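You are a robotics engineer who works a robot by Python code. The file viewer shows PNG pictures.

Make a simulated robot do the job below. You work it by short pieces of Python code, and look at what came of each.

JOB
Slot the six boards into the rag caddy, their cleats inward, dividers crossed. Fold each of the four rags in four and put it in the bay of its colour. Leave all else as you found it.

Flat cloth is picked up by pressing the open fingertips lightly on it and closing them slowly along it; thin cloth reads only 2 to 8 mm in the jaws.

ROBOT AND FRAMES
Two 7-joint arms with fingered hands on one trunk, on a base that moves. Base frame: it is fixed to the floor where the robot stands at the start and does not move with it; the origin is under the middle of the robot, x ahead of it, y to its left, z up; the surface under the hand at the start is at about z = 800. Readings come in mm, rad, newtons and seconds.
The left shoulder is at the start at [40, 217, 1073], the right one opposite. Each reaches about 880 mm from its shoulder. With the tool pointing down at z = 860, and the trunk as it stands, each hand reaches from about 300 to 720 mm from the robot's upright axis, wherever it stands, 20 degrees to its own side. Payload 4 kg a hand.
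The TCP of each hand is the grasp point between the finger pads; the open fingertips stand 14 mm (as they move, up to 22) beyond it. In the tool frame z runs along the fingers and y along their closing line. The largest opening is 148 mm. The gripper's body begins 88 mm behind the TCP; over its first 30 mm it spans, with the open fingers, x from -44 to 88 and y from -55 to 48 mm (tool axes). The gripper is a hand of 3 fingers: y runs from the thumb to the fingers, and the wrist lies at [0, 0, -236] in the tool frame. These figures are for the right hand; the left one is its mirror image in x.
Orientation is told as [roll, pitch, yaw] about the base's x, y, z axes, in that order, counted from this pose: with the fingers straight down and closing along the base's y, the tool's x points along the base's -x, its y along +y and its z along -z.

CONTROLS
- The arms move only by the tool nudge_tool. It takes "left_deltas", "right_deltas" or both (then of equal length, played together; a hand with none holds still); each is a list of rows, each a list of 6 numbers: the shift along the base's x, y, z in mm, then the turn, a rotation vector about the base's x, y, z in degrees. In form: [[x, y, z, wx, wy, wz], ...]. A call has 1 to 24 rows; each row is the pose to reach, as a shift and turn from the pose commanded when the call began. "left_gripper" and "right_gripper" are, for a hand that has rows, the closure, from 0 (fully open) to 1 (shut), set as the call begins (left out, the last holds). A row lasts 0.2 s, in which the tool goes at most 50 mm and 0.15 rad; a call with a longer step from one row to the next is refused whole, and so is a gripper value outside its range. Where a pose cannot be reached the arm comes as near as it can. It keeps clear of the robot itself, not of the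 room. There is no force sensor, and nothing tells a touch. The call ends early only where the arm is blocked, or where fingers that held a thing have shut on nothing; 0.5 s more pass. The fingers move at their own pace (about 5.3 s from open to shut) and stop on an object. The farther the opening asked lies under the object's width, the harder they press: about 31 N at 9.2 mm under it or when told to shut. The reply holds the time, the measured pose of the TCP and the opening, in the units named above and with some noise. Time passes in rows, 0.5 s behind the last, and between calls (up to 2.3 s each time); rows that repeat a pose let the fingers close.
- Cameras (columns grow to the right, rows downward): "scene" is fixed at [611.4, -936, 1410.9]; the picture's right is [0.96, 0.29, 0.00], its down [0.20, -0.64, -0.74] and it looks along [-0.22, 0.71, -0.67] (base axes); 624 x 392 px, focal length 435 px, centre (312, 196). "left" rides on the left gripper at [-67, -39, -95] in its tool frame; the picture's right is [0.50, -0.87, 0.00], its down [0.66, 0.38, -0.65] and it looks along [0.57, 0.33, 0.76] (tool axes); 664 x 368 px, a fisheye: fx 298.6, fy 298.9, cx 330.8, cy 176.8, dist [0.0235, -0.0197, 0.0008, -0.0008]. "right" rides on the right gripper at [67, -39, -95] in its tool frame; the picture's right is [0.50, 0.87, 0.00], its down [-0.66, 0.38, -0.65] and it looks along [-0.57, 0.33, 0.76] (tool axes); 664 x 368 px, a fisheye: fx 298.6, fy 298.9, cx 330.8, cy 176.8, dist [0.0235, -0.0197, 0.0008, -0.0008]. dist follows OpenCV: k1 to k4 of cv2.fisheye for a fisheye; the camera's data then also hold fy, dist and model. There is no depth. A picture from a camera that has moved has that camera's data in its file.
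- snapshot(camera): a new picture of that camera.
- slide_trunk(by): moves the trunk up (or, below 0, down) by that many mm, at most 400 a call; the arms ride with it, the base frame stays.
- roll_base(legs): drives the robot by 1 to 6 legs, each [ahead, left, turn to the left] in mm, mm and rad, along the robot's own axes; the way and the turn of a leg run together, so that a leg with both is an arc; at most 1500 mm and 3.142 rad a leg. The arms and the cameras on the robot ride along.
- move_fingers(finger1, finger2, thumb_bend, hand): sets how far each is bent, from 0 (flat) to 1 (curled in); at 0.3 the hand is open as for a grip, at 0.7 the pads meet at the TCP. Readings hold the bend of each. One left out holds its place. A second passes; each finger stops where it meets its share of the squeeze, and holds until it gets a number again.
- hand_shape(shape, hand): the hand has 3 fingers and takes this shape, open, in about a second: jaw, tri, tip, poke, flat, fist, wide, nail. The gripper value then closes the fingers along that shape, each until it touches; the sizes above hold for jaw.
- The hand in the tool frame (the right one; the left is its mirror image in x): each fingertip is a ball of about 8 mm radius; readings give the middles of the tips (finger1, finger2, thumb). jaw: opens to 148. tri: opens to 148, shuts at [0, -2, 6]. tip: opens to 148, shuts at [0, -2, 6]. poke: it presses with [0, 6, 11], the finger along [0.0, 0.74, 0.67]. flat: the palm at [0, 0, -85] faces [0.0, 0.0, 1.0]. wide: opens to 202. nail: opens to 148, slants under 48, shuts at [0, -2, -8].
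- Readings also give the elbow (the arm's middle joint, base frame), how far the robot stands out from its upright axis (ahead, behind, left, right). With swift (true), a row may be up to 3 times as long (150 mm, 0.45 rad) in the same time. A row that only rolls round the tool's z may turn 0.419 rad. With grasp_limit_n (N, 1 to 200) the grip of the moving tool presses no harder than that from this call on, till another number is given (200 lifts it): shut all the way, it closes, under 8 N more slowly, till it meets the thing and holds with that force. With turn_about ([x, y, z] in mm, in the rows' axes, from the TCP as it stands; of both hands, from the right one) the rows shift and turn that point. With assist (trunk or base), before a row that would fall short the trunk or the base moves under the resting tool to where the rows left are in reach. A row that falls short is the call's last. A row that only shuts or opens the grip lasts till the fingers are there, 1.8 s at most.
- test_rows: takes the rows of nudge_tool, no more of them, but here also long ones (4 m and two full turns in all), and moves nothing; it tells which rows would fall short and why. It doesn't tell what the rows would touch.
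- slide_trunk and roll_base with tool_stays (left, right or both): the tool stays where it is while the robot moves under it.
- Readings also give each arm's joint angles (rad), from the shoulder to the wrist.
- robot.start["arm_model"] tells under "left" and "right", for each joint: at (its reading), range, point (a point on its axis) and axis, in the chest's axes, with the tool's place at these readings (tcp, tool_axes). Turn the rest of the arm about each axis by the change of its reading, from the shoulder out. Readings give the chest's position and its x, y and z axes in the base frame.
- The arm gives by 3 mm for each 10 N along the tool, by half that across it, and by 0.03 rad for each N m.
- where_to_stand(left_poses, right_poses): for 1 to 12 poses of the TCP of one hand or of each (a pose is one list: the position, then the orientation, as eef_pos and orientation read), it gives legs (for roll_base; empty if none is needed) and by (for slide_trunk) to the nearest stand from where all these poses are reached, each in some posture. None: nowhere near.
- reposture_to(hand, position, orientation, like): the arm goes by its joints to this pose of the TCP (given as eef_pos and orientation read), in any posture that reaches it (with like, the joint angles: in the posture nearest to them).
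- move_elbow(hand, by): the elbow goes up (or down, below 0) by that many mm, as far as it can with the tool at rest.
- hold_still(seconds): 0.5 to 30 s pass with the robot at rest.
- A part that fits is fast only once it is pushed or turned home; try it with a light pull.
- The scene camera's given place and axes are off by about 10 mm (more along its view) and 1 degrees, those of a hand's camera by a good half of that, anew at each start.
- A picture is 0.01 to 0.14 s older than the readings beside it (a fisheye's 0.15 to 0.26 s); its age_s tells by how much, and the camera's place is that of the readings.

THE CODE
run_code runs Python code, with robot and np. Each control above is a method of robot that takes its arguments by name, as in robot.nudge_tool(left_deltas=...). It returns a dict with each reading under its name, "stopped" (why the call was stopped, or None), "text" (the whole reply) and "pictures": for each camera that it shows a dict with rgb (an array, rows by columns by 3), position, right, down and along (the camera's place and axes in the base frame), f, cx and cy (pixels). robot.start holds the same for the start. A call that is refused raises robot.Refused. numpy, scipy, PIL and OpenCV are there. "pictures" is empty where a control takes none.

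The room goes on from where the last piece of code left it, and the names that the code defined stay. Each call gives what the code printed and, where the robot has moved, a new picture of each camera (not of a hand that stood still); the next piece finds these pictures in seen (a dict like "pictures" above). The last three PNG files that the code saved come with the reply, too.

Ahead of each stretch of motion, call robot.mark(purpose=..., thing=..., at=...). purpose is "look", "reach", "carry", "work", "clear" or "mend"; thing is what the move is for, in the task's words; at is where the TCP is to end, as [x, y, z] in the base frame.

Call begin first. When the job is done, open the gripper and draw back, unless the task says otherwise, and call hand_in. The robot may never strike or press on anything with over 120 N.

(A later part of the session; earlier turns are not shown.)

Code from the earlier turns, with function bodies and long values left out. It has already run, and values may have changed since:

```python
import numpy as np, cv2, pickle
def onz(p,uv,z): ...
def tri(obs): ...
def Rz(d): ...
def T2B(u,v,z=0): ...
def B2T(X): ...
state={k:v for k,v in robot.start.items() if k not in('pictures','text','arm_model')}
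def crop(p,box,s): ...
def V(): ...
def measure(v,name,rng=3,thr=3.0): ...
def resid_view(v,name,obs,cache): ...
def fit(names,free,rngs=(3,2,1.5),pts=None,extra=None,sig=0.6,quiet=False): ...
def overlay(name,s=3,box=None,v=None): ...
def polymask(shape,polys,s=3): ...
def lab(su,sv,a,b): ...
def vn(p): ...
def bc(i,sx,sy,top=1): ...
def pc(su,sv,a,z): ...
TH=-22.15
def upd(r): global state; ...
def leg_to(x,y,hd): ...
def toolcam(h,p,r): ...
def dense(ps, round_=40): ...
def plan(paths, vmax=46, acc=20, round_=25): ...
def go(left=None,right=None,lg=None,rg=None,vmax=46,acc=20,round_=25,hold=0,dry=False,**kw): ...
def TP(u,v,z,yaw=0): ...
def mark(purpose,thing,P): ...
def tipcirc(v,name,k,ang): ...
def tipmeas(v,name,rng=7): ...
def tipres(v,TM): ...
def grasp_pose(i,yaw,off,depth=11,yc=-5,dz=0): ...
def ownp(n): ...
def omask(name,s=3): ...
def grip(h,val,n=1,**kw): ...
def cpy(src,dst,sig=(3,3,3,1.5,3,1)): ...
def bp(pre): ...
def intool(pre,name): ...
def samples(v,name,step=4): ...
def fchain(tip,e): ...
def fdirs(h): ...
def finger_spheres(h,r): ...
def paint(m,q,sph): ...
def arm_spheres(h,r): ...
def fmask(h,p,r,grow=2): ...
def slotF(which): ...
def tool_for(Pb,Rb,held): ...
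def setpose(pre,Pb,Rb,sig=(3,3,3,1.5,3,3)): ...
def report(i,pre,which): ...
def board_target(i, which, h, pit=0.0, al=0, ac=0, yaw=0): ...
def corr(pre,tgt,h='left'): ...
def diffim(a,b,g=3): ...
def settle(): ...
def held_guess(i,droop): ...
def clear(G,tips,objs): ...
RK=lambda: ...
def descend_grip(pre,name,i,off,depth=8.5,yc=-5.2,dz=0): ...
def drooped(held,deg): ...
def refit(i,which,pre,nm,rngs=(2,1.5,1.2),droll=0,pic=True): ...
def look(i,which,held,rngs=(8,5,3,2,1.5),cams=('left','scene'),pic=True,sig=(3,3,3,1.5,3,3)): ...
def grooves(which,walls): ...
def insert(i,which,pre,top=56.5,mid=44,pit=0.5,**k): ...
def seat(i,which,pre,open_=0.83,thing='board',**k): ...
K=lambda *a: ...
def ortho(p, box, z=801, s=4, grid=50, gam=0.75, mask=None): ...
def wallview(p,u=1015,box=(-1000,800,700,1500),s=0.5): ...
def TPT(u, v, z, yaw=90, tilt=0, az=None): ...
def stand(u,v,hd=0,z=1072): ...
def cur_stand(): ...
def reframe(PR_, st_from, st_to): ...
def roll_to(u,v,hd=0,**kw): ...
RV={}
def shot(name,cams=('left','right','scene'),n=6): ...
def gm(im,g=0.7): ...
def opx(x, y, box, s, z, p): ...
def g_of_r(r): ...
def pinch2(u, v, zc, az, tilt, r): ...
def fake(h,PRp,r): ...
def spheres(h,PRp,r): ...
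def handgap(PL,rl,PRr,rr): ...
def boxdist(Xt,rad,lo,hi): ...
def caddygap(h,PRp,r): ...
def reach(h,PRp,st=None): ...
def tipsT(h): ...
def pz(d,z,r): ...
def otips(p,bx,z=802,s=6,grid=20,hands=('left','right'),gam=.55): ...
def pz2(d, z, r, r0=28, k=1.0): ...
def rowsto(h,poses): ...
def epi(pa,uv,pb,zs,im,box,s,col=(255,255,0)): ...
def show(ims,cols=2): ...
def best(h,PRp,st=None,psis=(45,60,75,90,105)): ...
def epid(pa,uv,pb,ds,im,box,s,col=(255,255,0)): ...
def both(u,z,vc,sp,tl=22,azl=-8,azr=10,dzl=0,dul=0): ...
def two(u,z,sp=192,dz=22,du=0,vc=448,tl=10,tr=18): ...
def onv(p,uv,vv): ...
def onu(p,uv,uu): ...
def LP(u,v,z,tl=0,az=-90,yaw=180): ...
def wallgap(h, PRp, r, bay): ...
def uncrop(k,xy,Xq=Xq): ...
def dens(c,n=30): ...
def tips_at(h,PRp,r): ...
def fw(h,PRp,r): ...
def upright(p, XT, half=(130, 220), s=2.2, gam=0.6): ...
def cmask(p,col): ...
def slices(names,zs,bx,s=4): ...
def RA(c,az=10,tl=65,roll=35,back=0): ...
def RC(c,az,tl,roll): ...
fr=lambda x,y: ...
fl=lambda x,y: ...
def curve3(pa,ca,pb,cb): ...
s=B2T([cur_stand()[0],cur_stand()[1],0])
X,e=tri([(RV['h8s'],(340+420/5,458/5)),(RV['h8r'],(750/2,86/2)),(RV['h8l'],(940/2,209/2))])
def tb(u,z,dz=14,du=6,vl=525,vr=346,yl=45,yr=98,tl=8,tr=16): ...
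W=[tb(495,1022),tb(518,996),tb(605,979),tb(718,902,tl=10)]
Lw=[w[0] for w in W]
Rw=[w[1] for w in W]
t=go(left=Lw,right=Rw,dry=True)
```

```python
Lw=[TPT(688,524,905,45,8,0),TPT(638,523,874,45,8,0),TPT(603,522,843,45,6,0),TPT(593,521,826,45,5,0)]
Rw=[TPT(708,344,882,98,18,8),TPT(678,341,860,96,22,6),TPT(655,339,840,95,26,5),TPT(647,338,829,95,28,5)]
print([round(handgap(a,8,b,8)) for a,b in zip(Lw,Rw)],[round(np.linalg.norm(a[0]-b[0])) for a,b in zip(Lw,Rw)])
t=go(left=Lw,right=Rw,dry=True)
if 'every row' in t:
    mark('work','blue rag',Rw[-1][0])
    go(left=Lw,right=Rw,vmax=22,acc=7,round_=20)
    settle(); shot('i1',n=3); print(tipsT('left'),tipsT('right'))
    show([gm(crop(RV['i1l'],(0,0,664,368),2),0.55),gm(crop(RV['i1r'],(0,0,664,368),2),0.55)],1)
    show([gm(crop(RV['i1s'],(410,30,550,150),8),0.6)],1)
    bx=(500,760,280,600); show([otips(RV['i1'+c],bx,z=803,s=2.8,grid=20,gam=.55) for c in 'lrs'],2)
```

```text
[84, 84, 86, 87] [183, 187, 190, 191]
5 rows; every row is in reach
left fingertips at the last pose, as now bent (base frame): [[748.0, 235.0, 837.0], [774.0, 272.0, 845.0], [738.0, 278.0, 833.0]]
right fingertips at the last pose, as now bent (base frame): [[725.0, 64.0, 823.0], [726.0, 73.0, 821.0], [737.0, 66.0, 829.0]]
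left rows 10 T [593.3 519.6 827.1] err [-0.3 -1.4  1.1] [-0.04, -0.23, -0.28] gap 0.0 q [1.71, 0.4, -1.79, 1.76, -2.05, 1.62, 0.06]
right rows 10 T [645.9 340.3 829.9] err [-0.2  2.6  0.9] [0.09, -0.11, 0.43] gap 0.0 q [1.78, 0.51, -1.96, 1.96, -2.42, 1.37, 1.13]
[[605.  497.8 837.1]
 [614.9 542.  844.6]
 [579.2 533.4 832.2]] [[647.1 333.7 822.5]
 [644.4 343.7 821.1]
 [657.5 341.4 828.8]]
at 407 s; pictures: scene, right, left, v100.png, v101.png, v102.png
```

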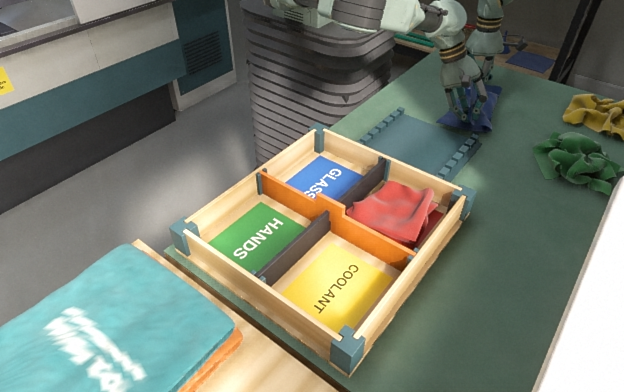

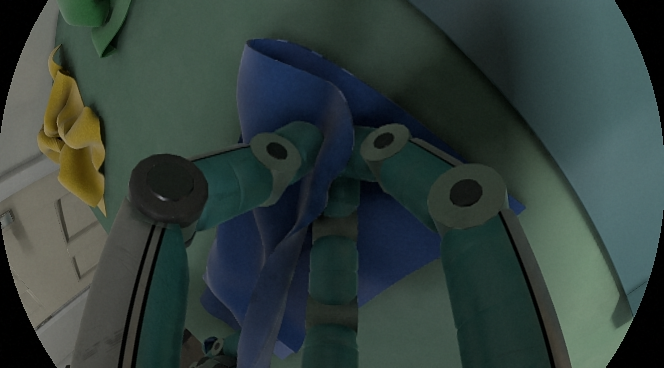

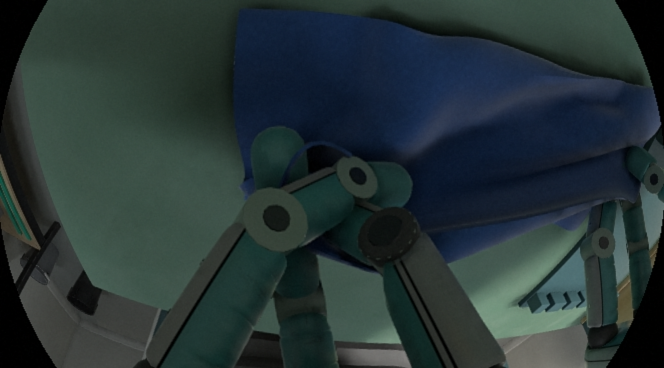

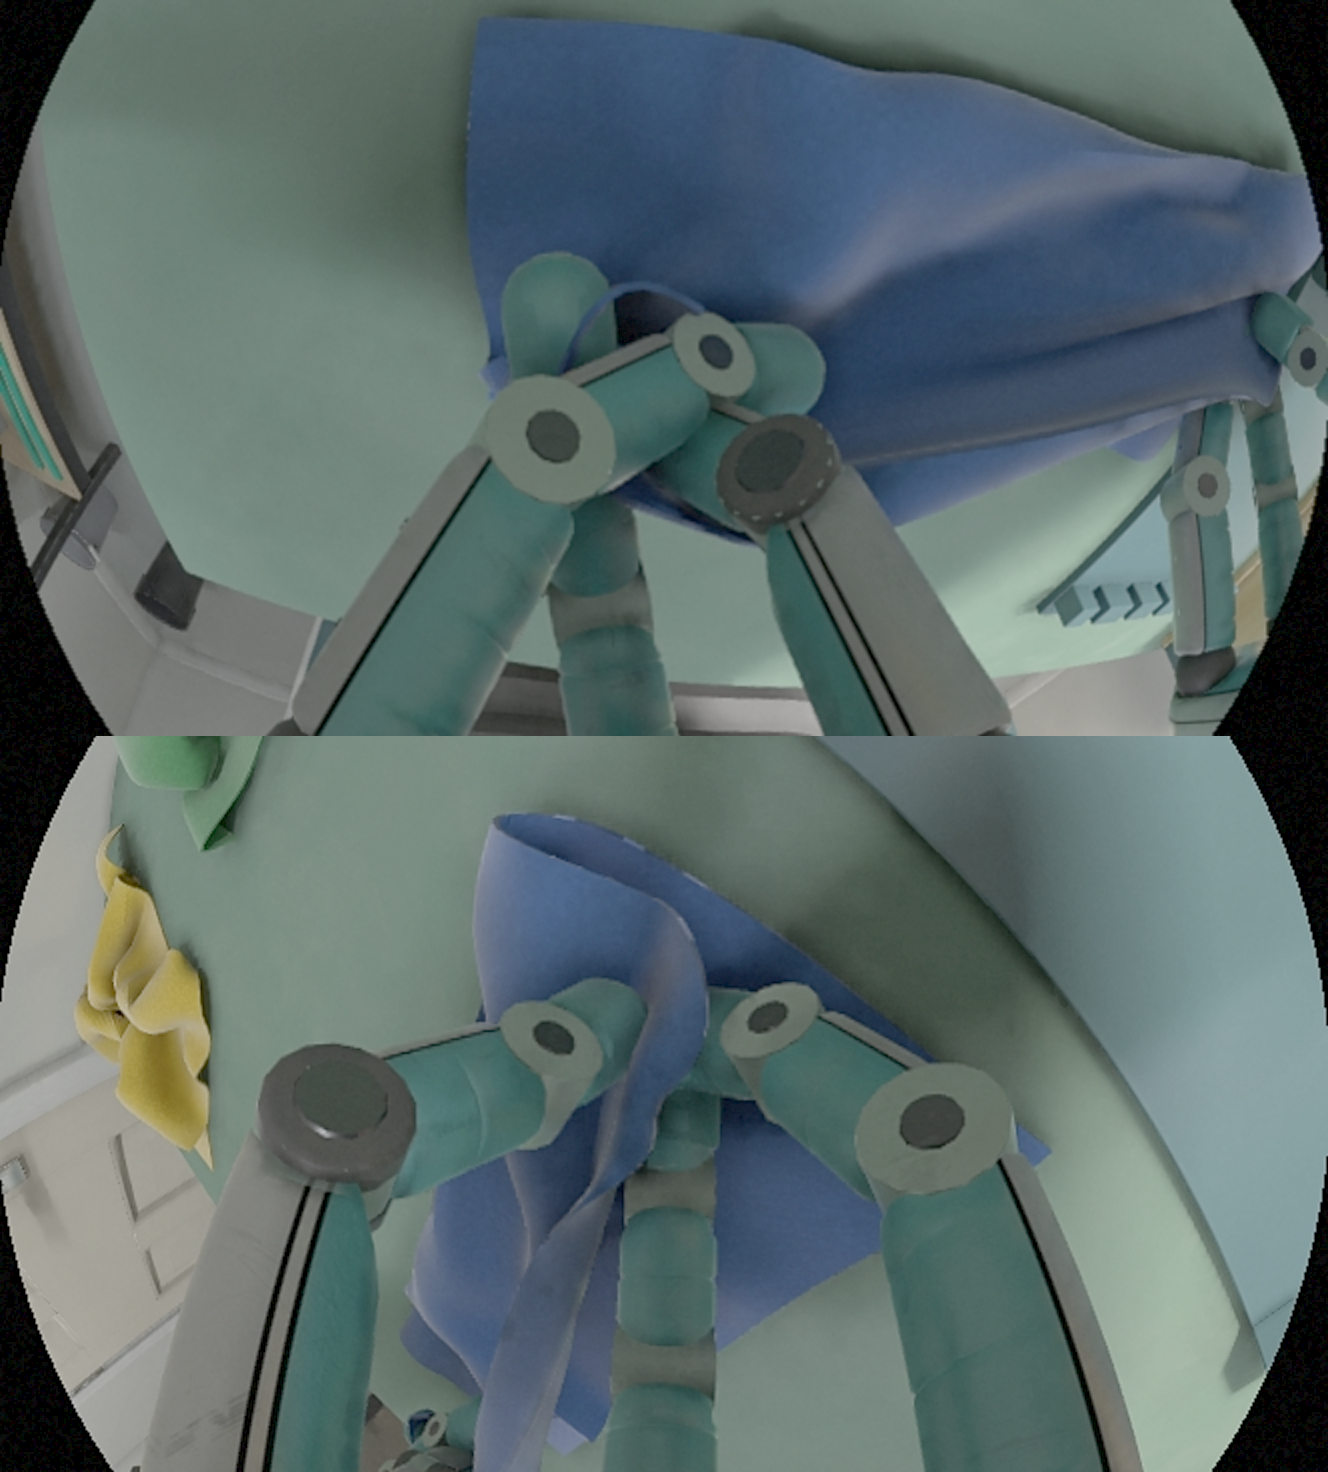

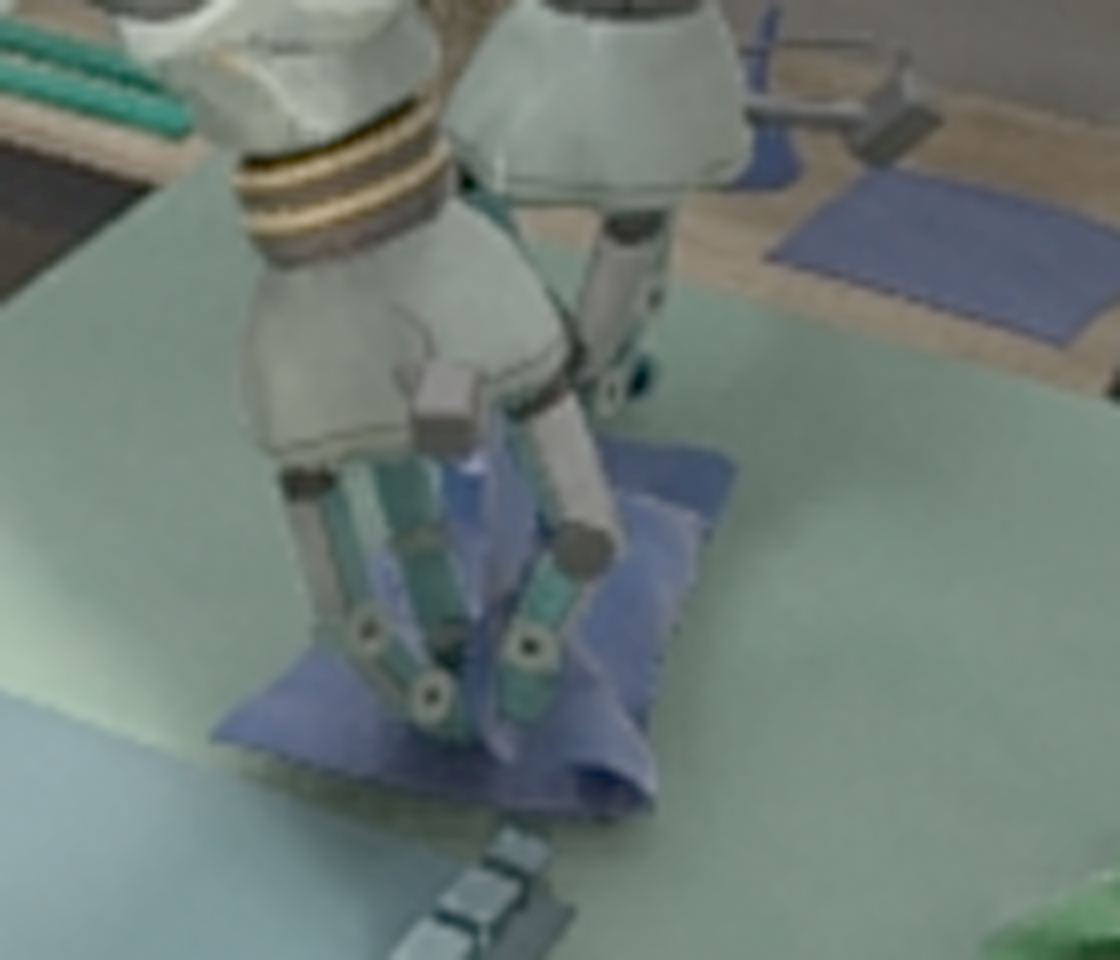

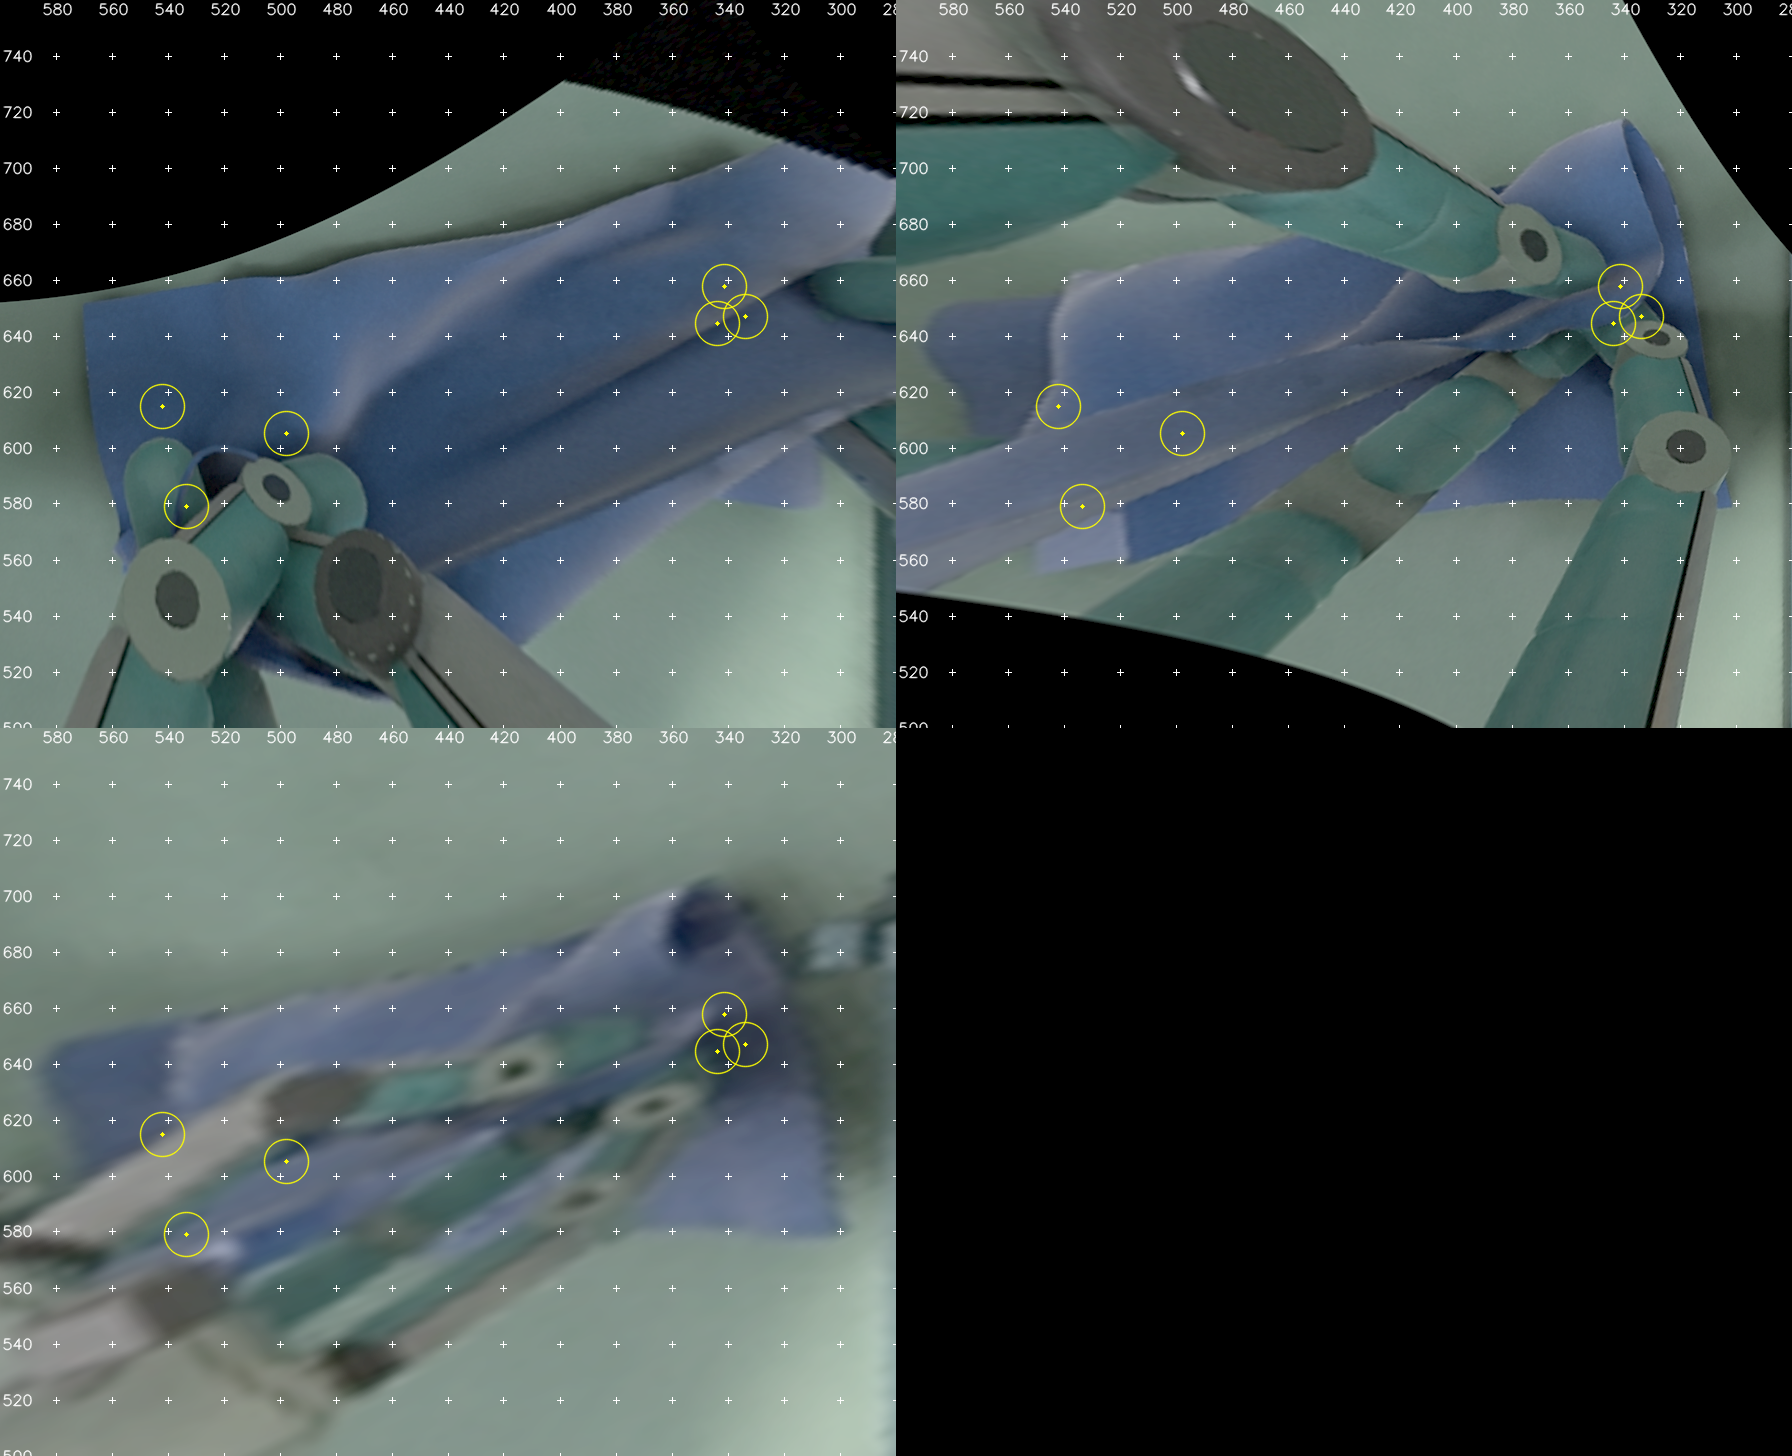

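```python
shot('i1',n=12)
show([gm(crop(RV['i1r'],(180,20,420,368),5),0.45)],1)
show([gm(crop(RV['i1l'],(500,60,664,280),6),0.45),gm(crop(RV['i1l'],(220,100,420,300),4),0.45)],2)
print(B2T(RV['i1l']['position']),B2T(RV['i1r']['position']))
```

```text
scaled 0.965
[666.6 539.4 924.6] [642.7 280.2 916.6]
at 407 s; pictures: v103.png, v104.png
```

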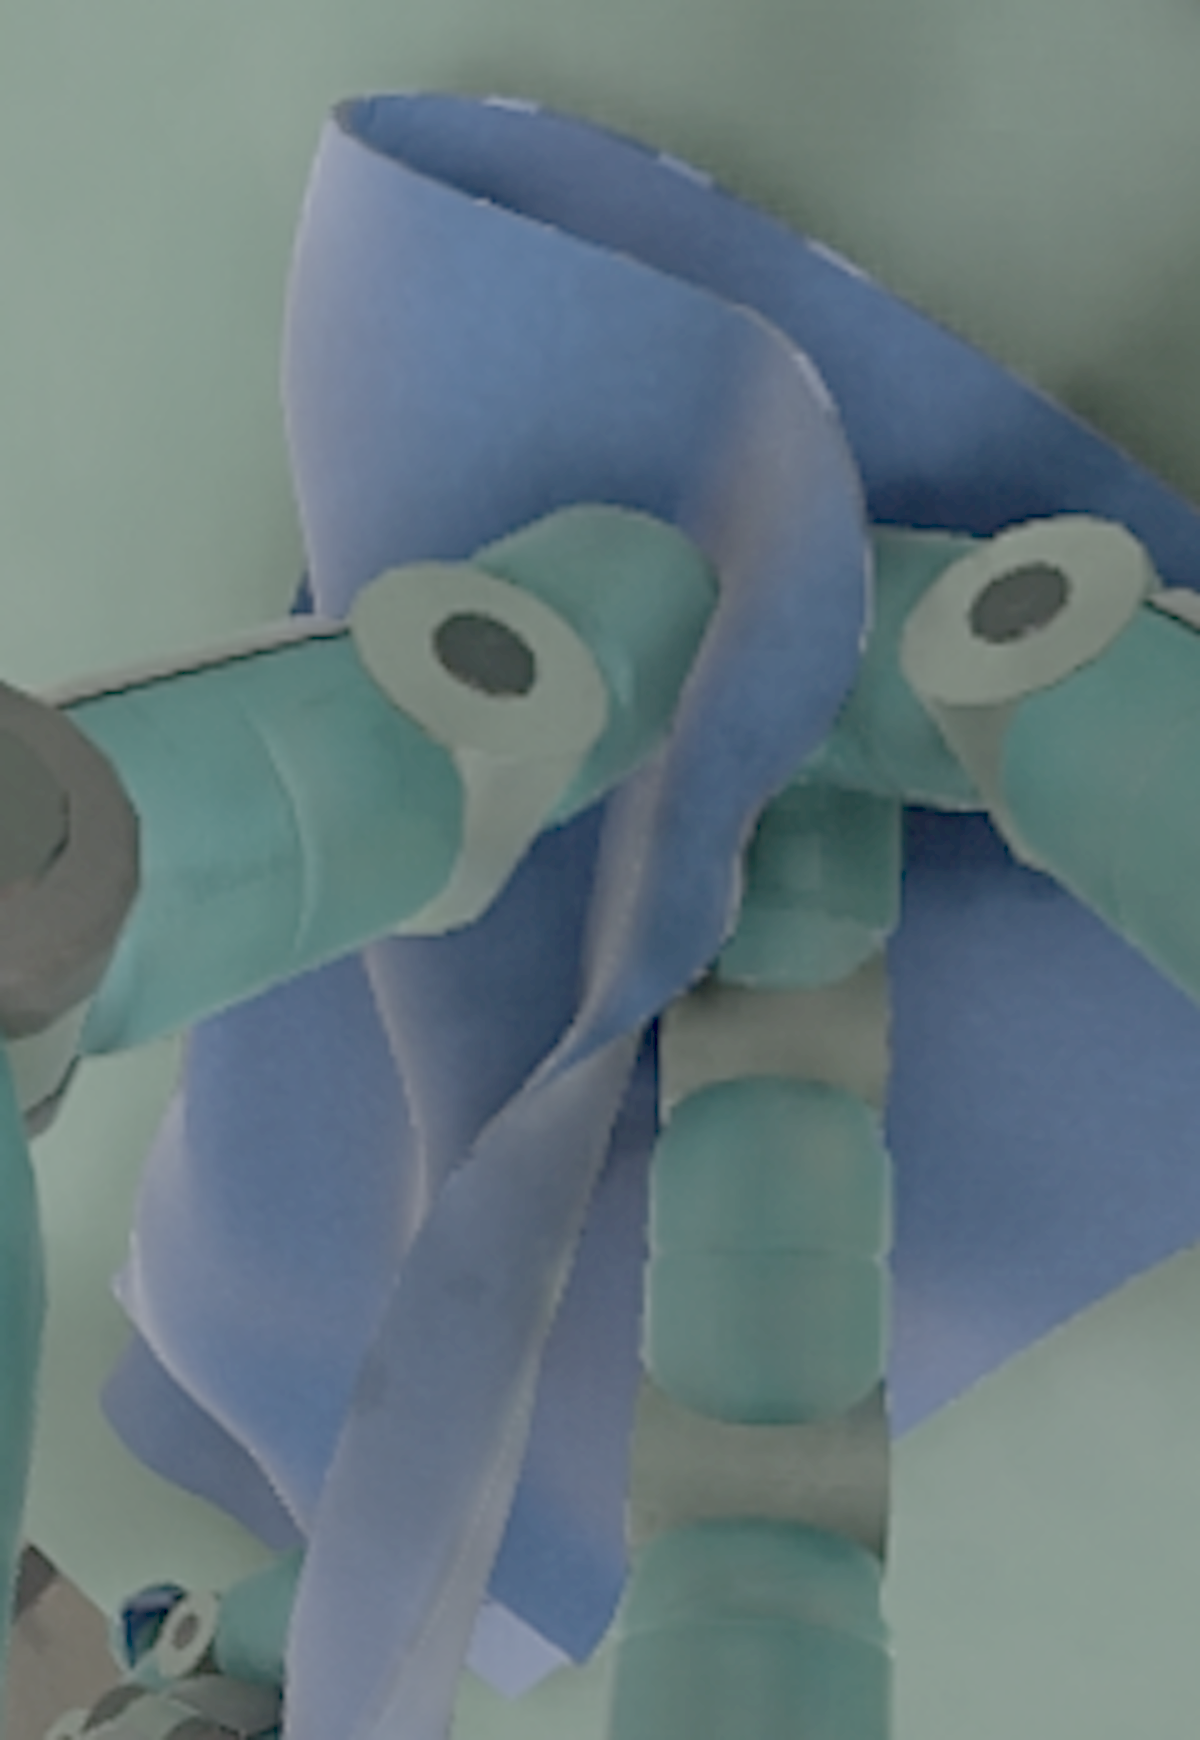

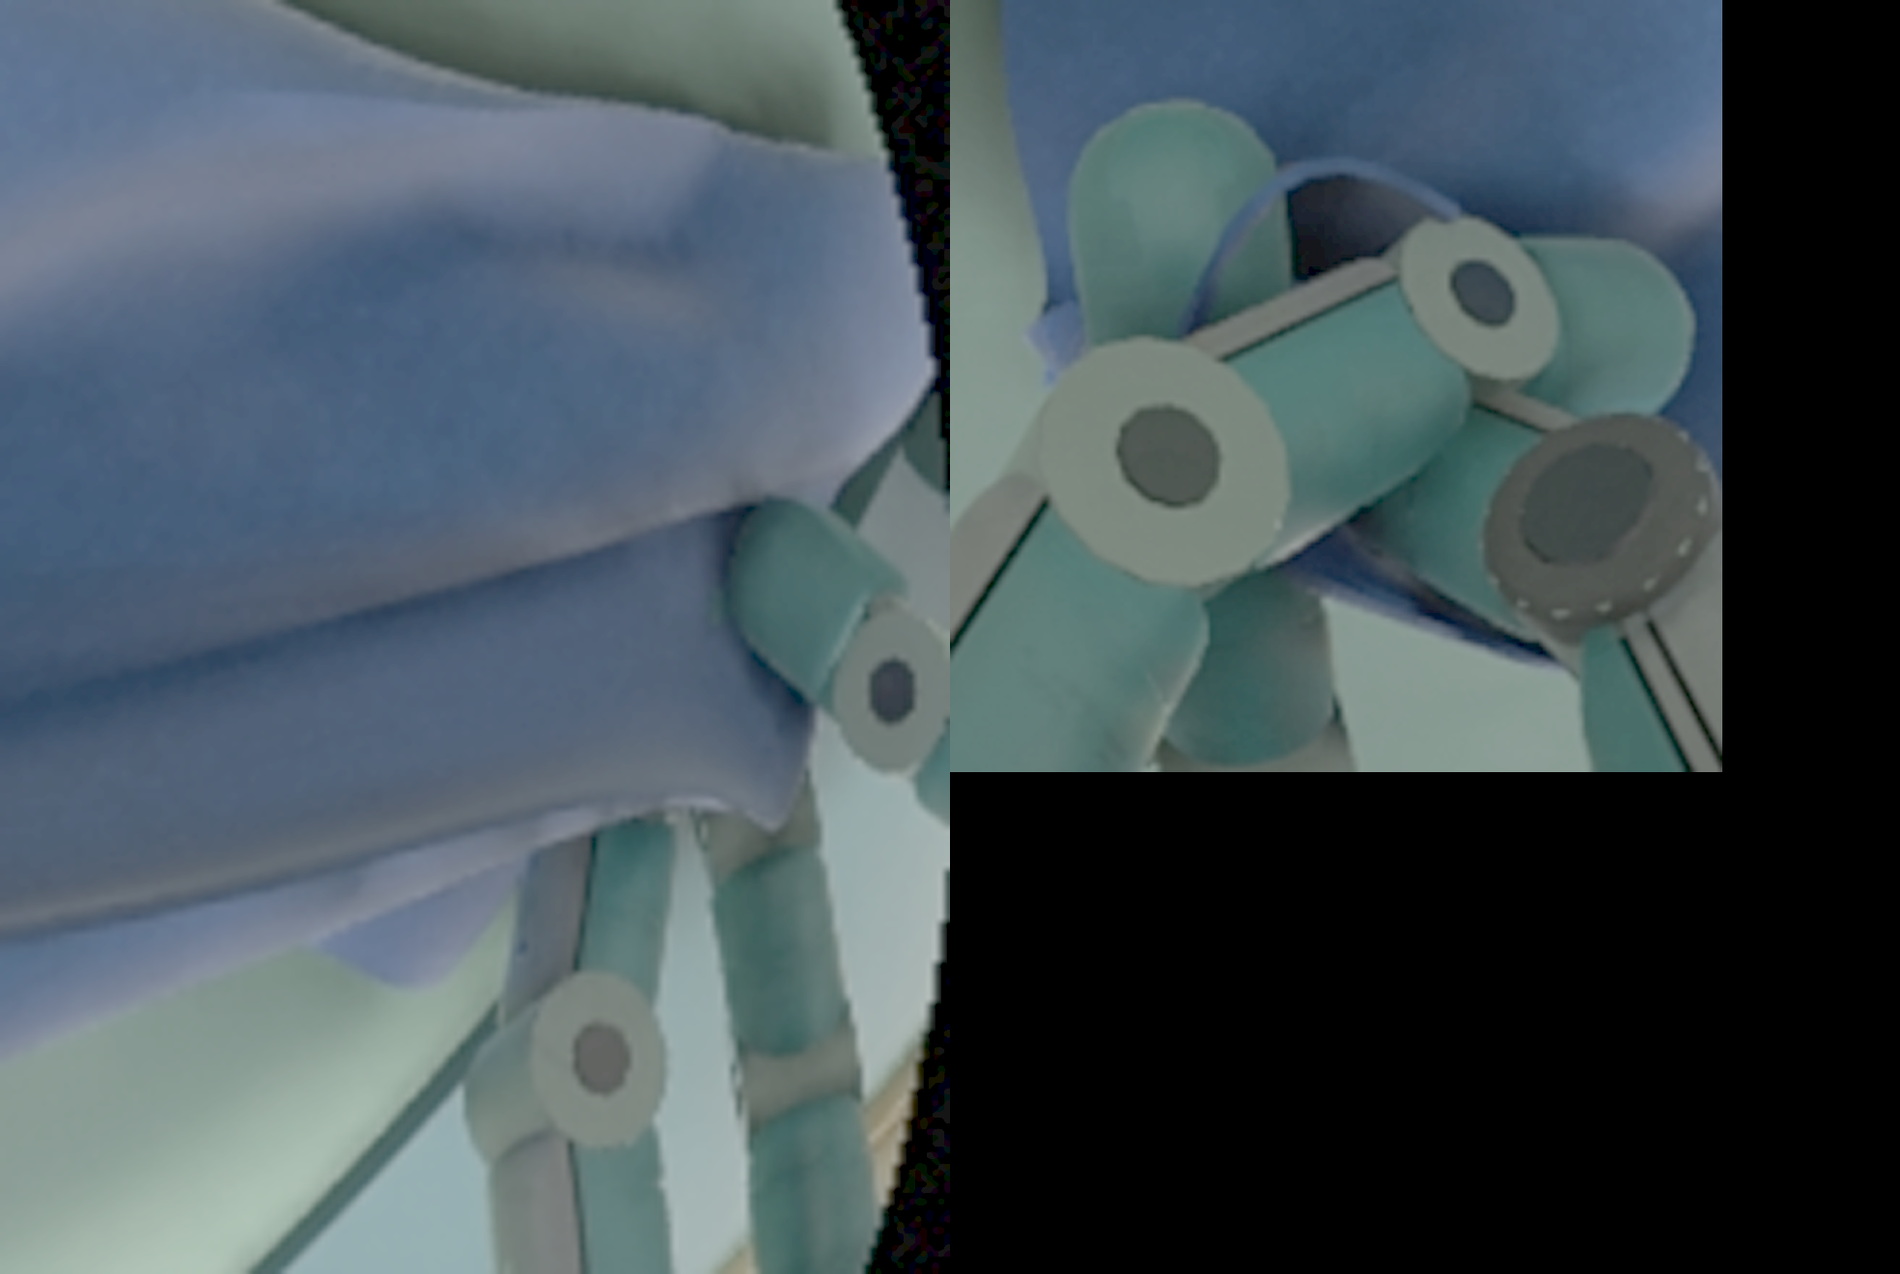

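```python
fr=lambda x,y:(180+x/5,20+y/5); k=0.965; fl=lambda x,y:(500+x/k/6,60+y/k/6); fs=lambda x,y:(410+x/8,30+y/8)
edgeR=[fr(*x) for x in [(740,305),(800,360),(850,450),(872,560),(865,660),(820,740),(760,810),(740,880),(715,960),(640,1020),(550,1075)]]
pl_=RV['i1l']; pr_=RV['i1r']
for a in edgeR:
    X,e=tri([(pl_,fl(775,828)),(pr_,a)]); print(np.round(a),B2T(X),e)
print('loop')
curve3(pr_,[fr(*x) for x in [(1150,480),(900,290),(700,175),(520,105),(400,93),(335,110),(400,165),(500,210),(620,255),(740,305),(800,360)]],RV['i1s'],[fs(*x) for x in [(215,738),(350,775),(500,808),(600,815),(645,810),(640,785),(615,768),(580,762),(545,765),(510,762),(485,735),(478,690)]])
```

```text
[328.  81.] [648.7 314.4 838.2] [19.6, 52.6]
[340.  92.] [646.6 314.5 837. ] [16.8, 44.0]
[350. 110.] [643.9 316.3 836.4] [13.2, 33.2]
[354. 132.] [641.5 319.7 836.9] [9.4, 22.8]
[353. 152.] [639.8 323.8 838.2] [6.5, 15.0]
[344. 168.] [639.4 328.7 840.1] [5.0, 11.2]
[332. 182.] [639.6 334.  842.1] [4.2, 9.1]
[328. 196.] [638.7 337.6 843.6] [2.2, 4.6]
[323. 212.] [637.7 341.8 845.4] [0.2, 0.5]
[308. 224.] [638.4 347.8 847.8] [0.5, 1.0]
[290. 235.] [639.7 354.7 850.6] [0.1, 0.2]
loop
[410. 116.] [638.8 313.7 800.5] 0.7
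[360.  78.] [663.9 316.5 802.7] 0.6
[320.  55.] [675.5 313.3 823.8] 0.1
[284.  41.] [687.9 316.9 827.5] 0.0
[260.  39.] [706.9 330.2 810.9] 0.1
[247.  42.] [705.5 330.5 819.9] 1.3
[260.  53.] [696.2 329.  822.8] 0.1
[280.  62.] [696.7 336.2 802.1] 0.0
[304.  71.] [685.3 332.2 800.2] 0.2
[328.  81.] [669.1 320.7 817.9] 0.1
[340.  92.] [661.9 318.3 823.4] 0.1
at 407 s; pictures: none, as the robot has not moved
```

```python
go(left=[TPT(603,521,832,45,5,0),TPT(613,522,827,45,5,0)],right=[TPT(630,333,833,95,28,5),TPT(613,327,828,95,28,5)],vmax=14,acc=7,round_=10)
settle(); shot('i2',n=4); print(tipsT('left'),tipsT('right'))
show([gm(crop(RV['i2l'],(0,0,664,368),2),0.5),gm(crop(RV['i2r'],(0,0,664,368),2),0.5)],1)
bx=(500,760,280,600); show([otips(RV['i2'+c],bx,z=806,s=2.8,grid=20,gam=.55) for c in 'lrs'],2)
```

```text
left rows 4 T [612.4 521.4 827.3] err [-0.8 -0.4  0.3] [0.24, -0.17, 0.26] gap 0.0 q [1.71, 0.38, -1.8, 1.67, -2.03, 1.62, 0.0]
right rows 4 T [614.  327.9 829.3] err [1.2 0.5 1.3] [0.19, -0.37, 0.37] gap 0.0 q [1.8, 0.56, -1.98, 2.1, -2.48, 1.41, 1.2]
[[624.6 499.2 837.8]
 [634.  543.4 845.6]
 [597.9 534.2 833.5]] [[615.2 321.3 822.1]
 [612.6 331.3 820.8]
 [625.7 329.  828.5]]
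at 409 s; pictures: scene, right, left, v105.png, v106.png
```

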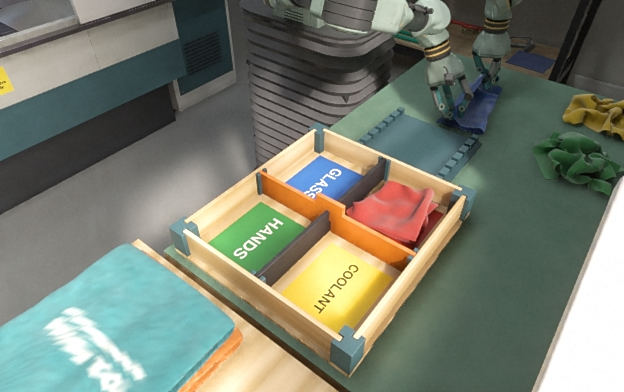

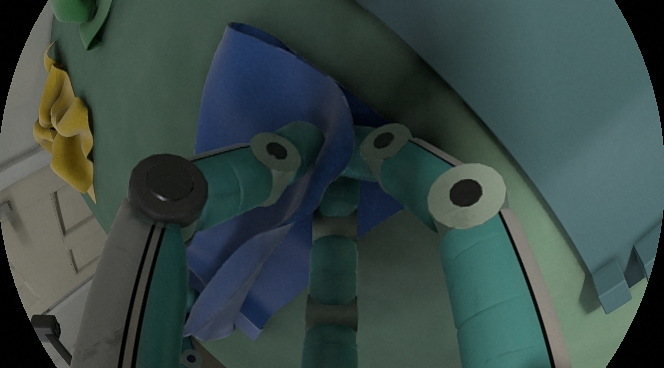

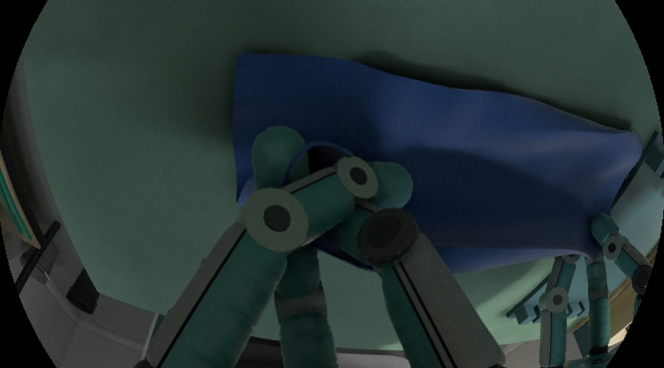

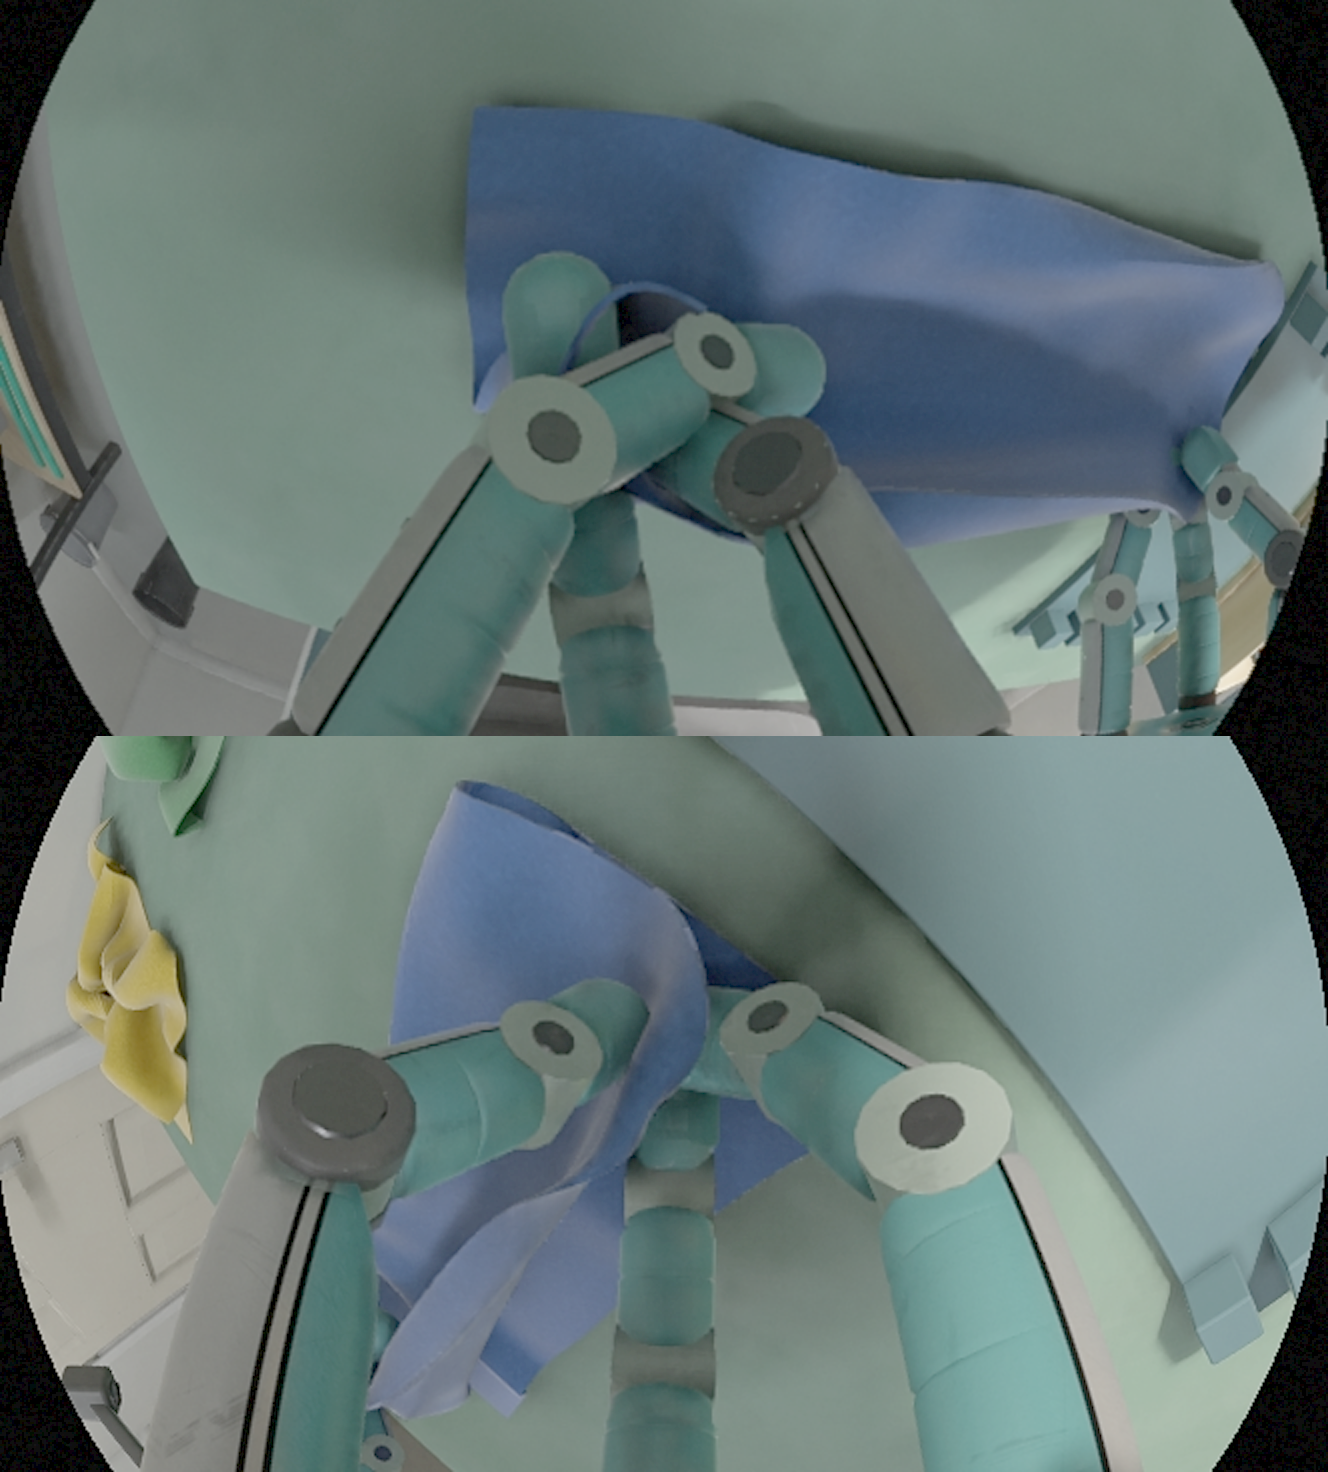

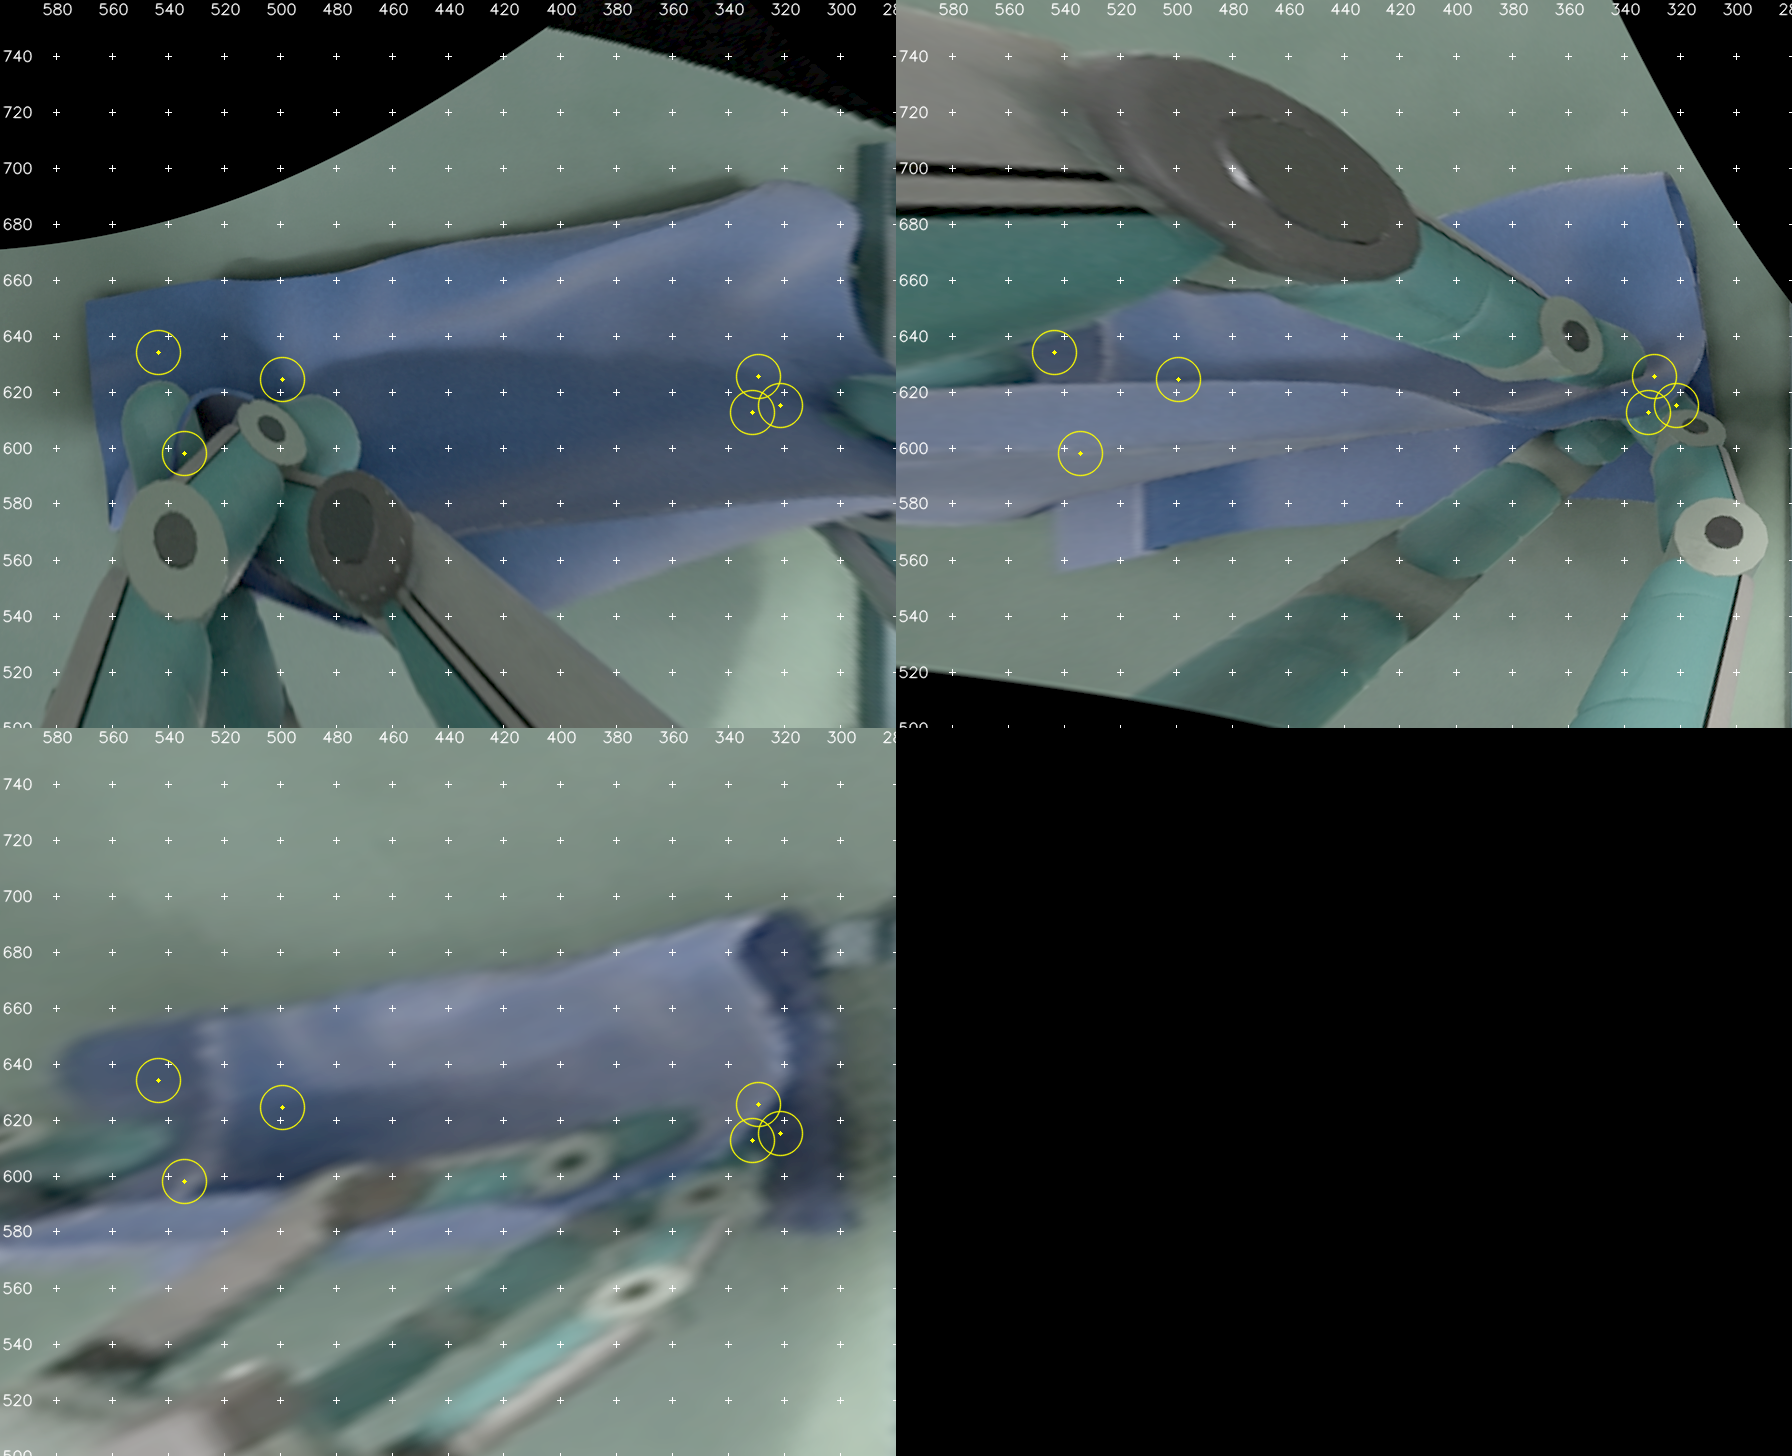

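```python
mark('clear','blue rag',TPT(570,335,850)[0])
uvec=Rz(TH)@np.array([1.,0,0]); vvec=Rz(TH)@np.array([0,1.,0])
r=upd(robot.nudge_tool(left_deltas=[[0]*6]*8,right_deltas=[[0,0,z_,0,0,0] for z_ in (0,0,0,1,1,1,1,1)],left_gripper=g_of_r(42),right_gripper=g_of_r(26)))
print(state['left_fingertips'],state['right_fingertips'])
shot('i3',n=1)
show([gm(crop(RV['i3l'],(0,0,664,368),2),0.5),gm(crop(RV['i3r'],(0,0,664,368),2),0.5)],1)
```

```text
[[-35.8, 21.8, 5.8], [35.4, 20.7, 6.4], [-0.4, -41.6, 6.3]] [[22.7, 13.2, 6.1], [-22.8, 12.9, 5.8], [0.2, -25.8, 5.9]]
at 412 s; pictures: scene, right, left, v107.png
```

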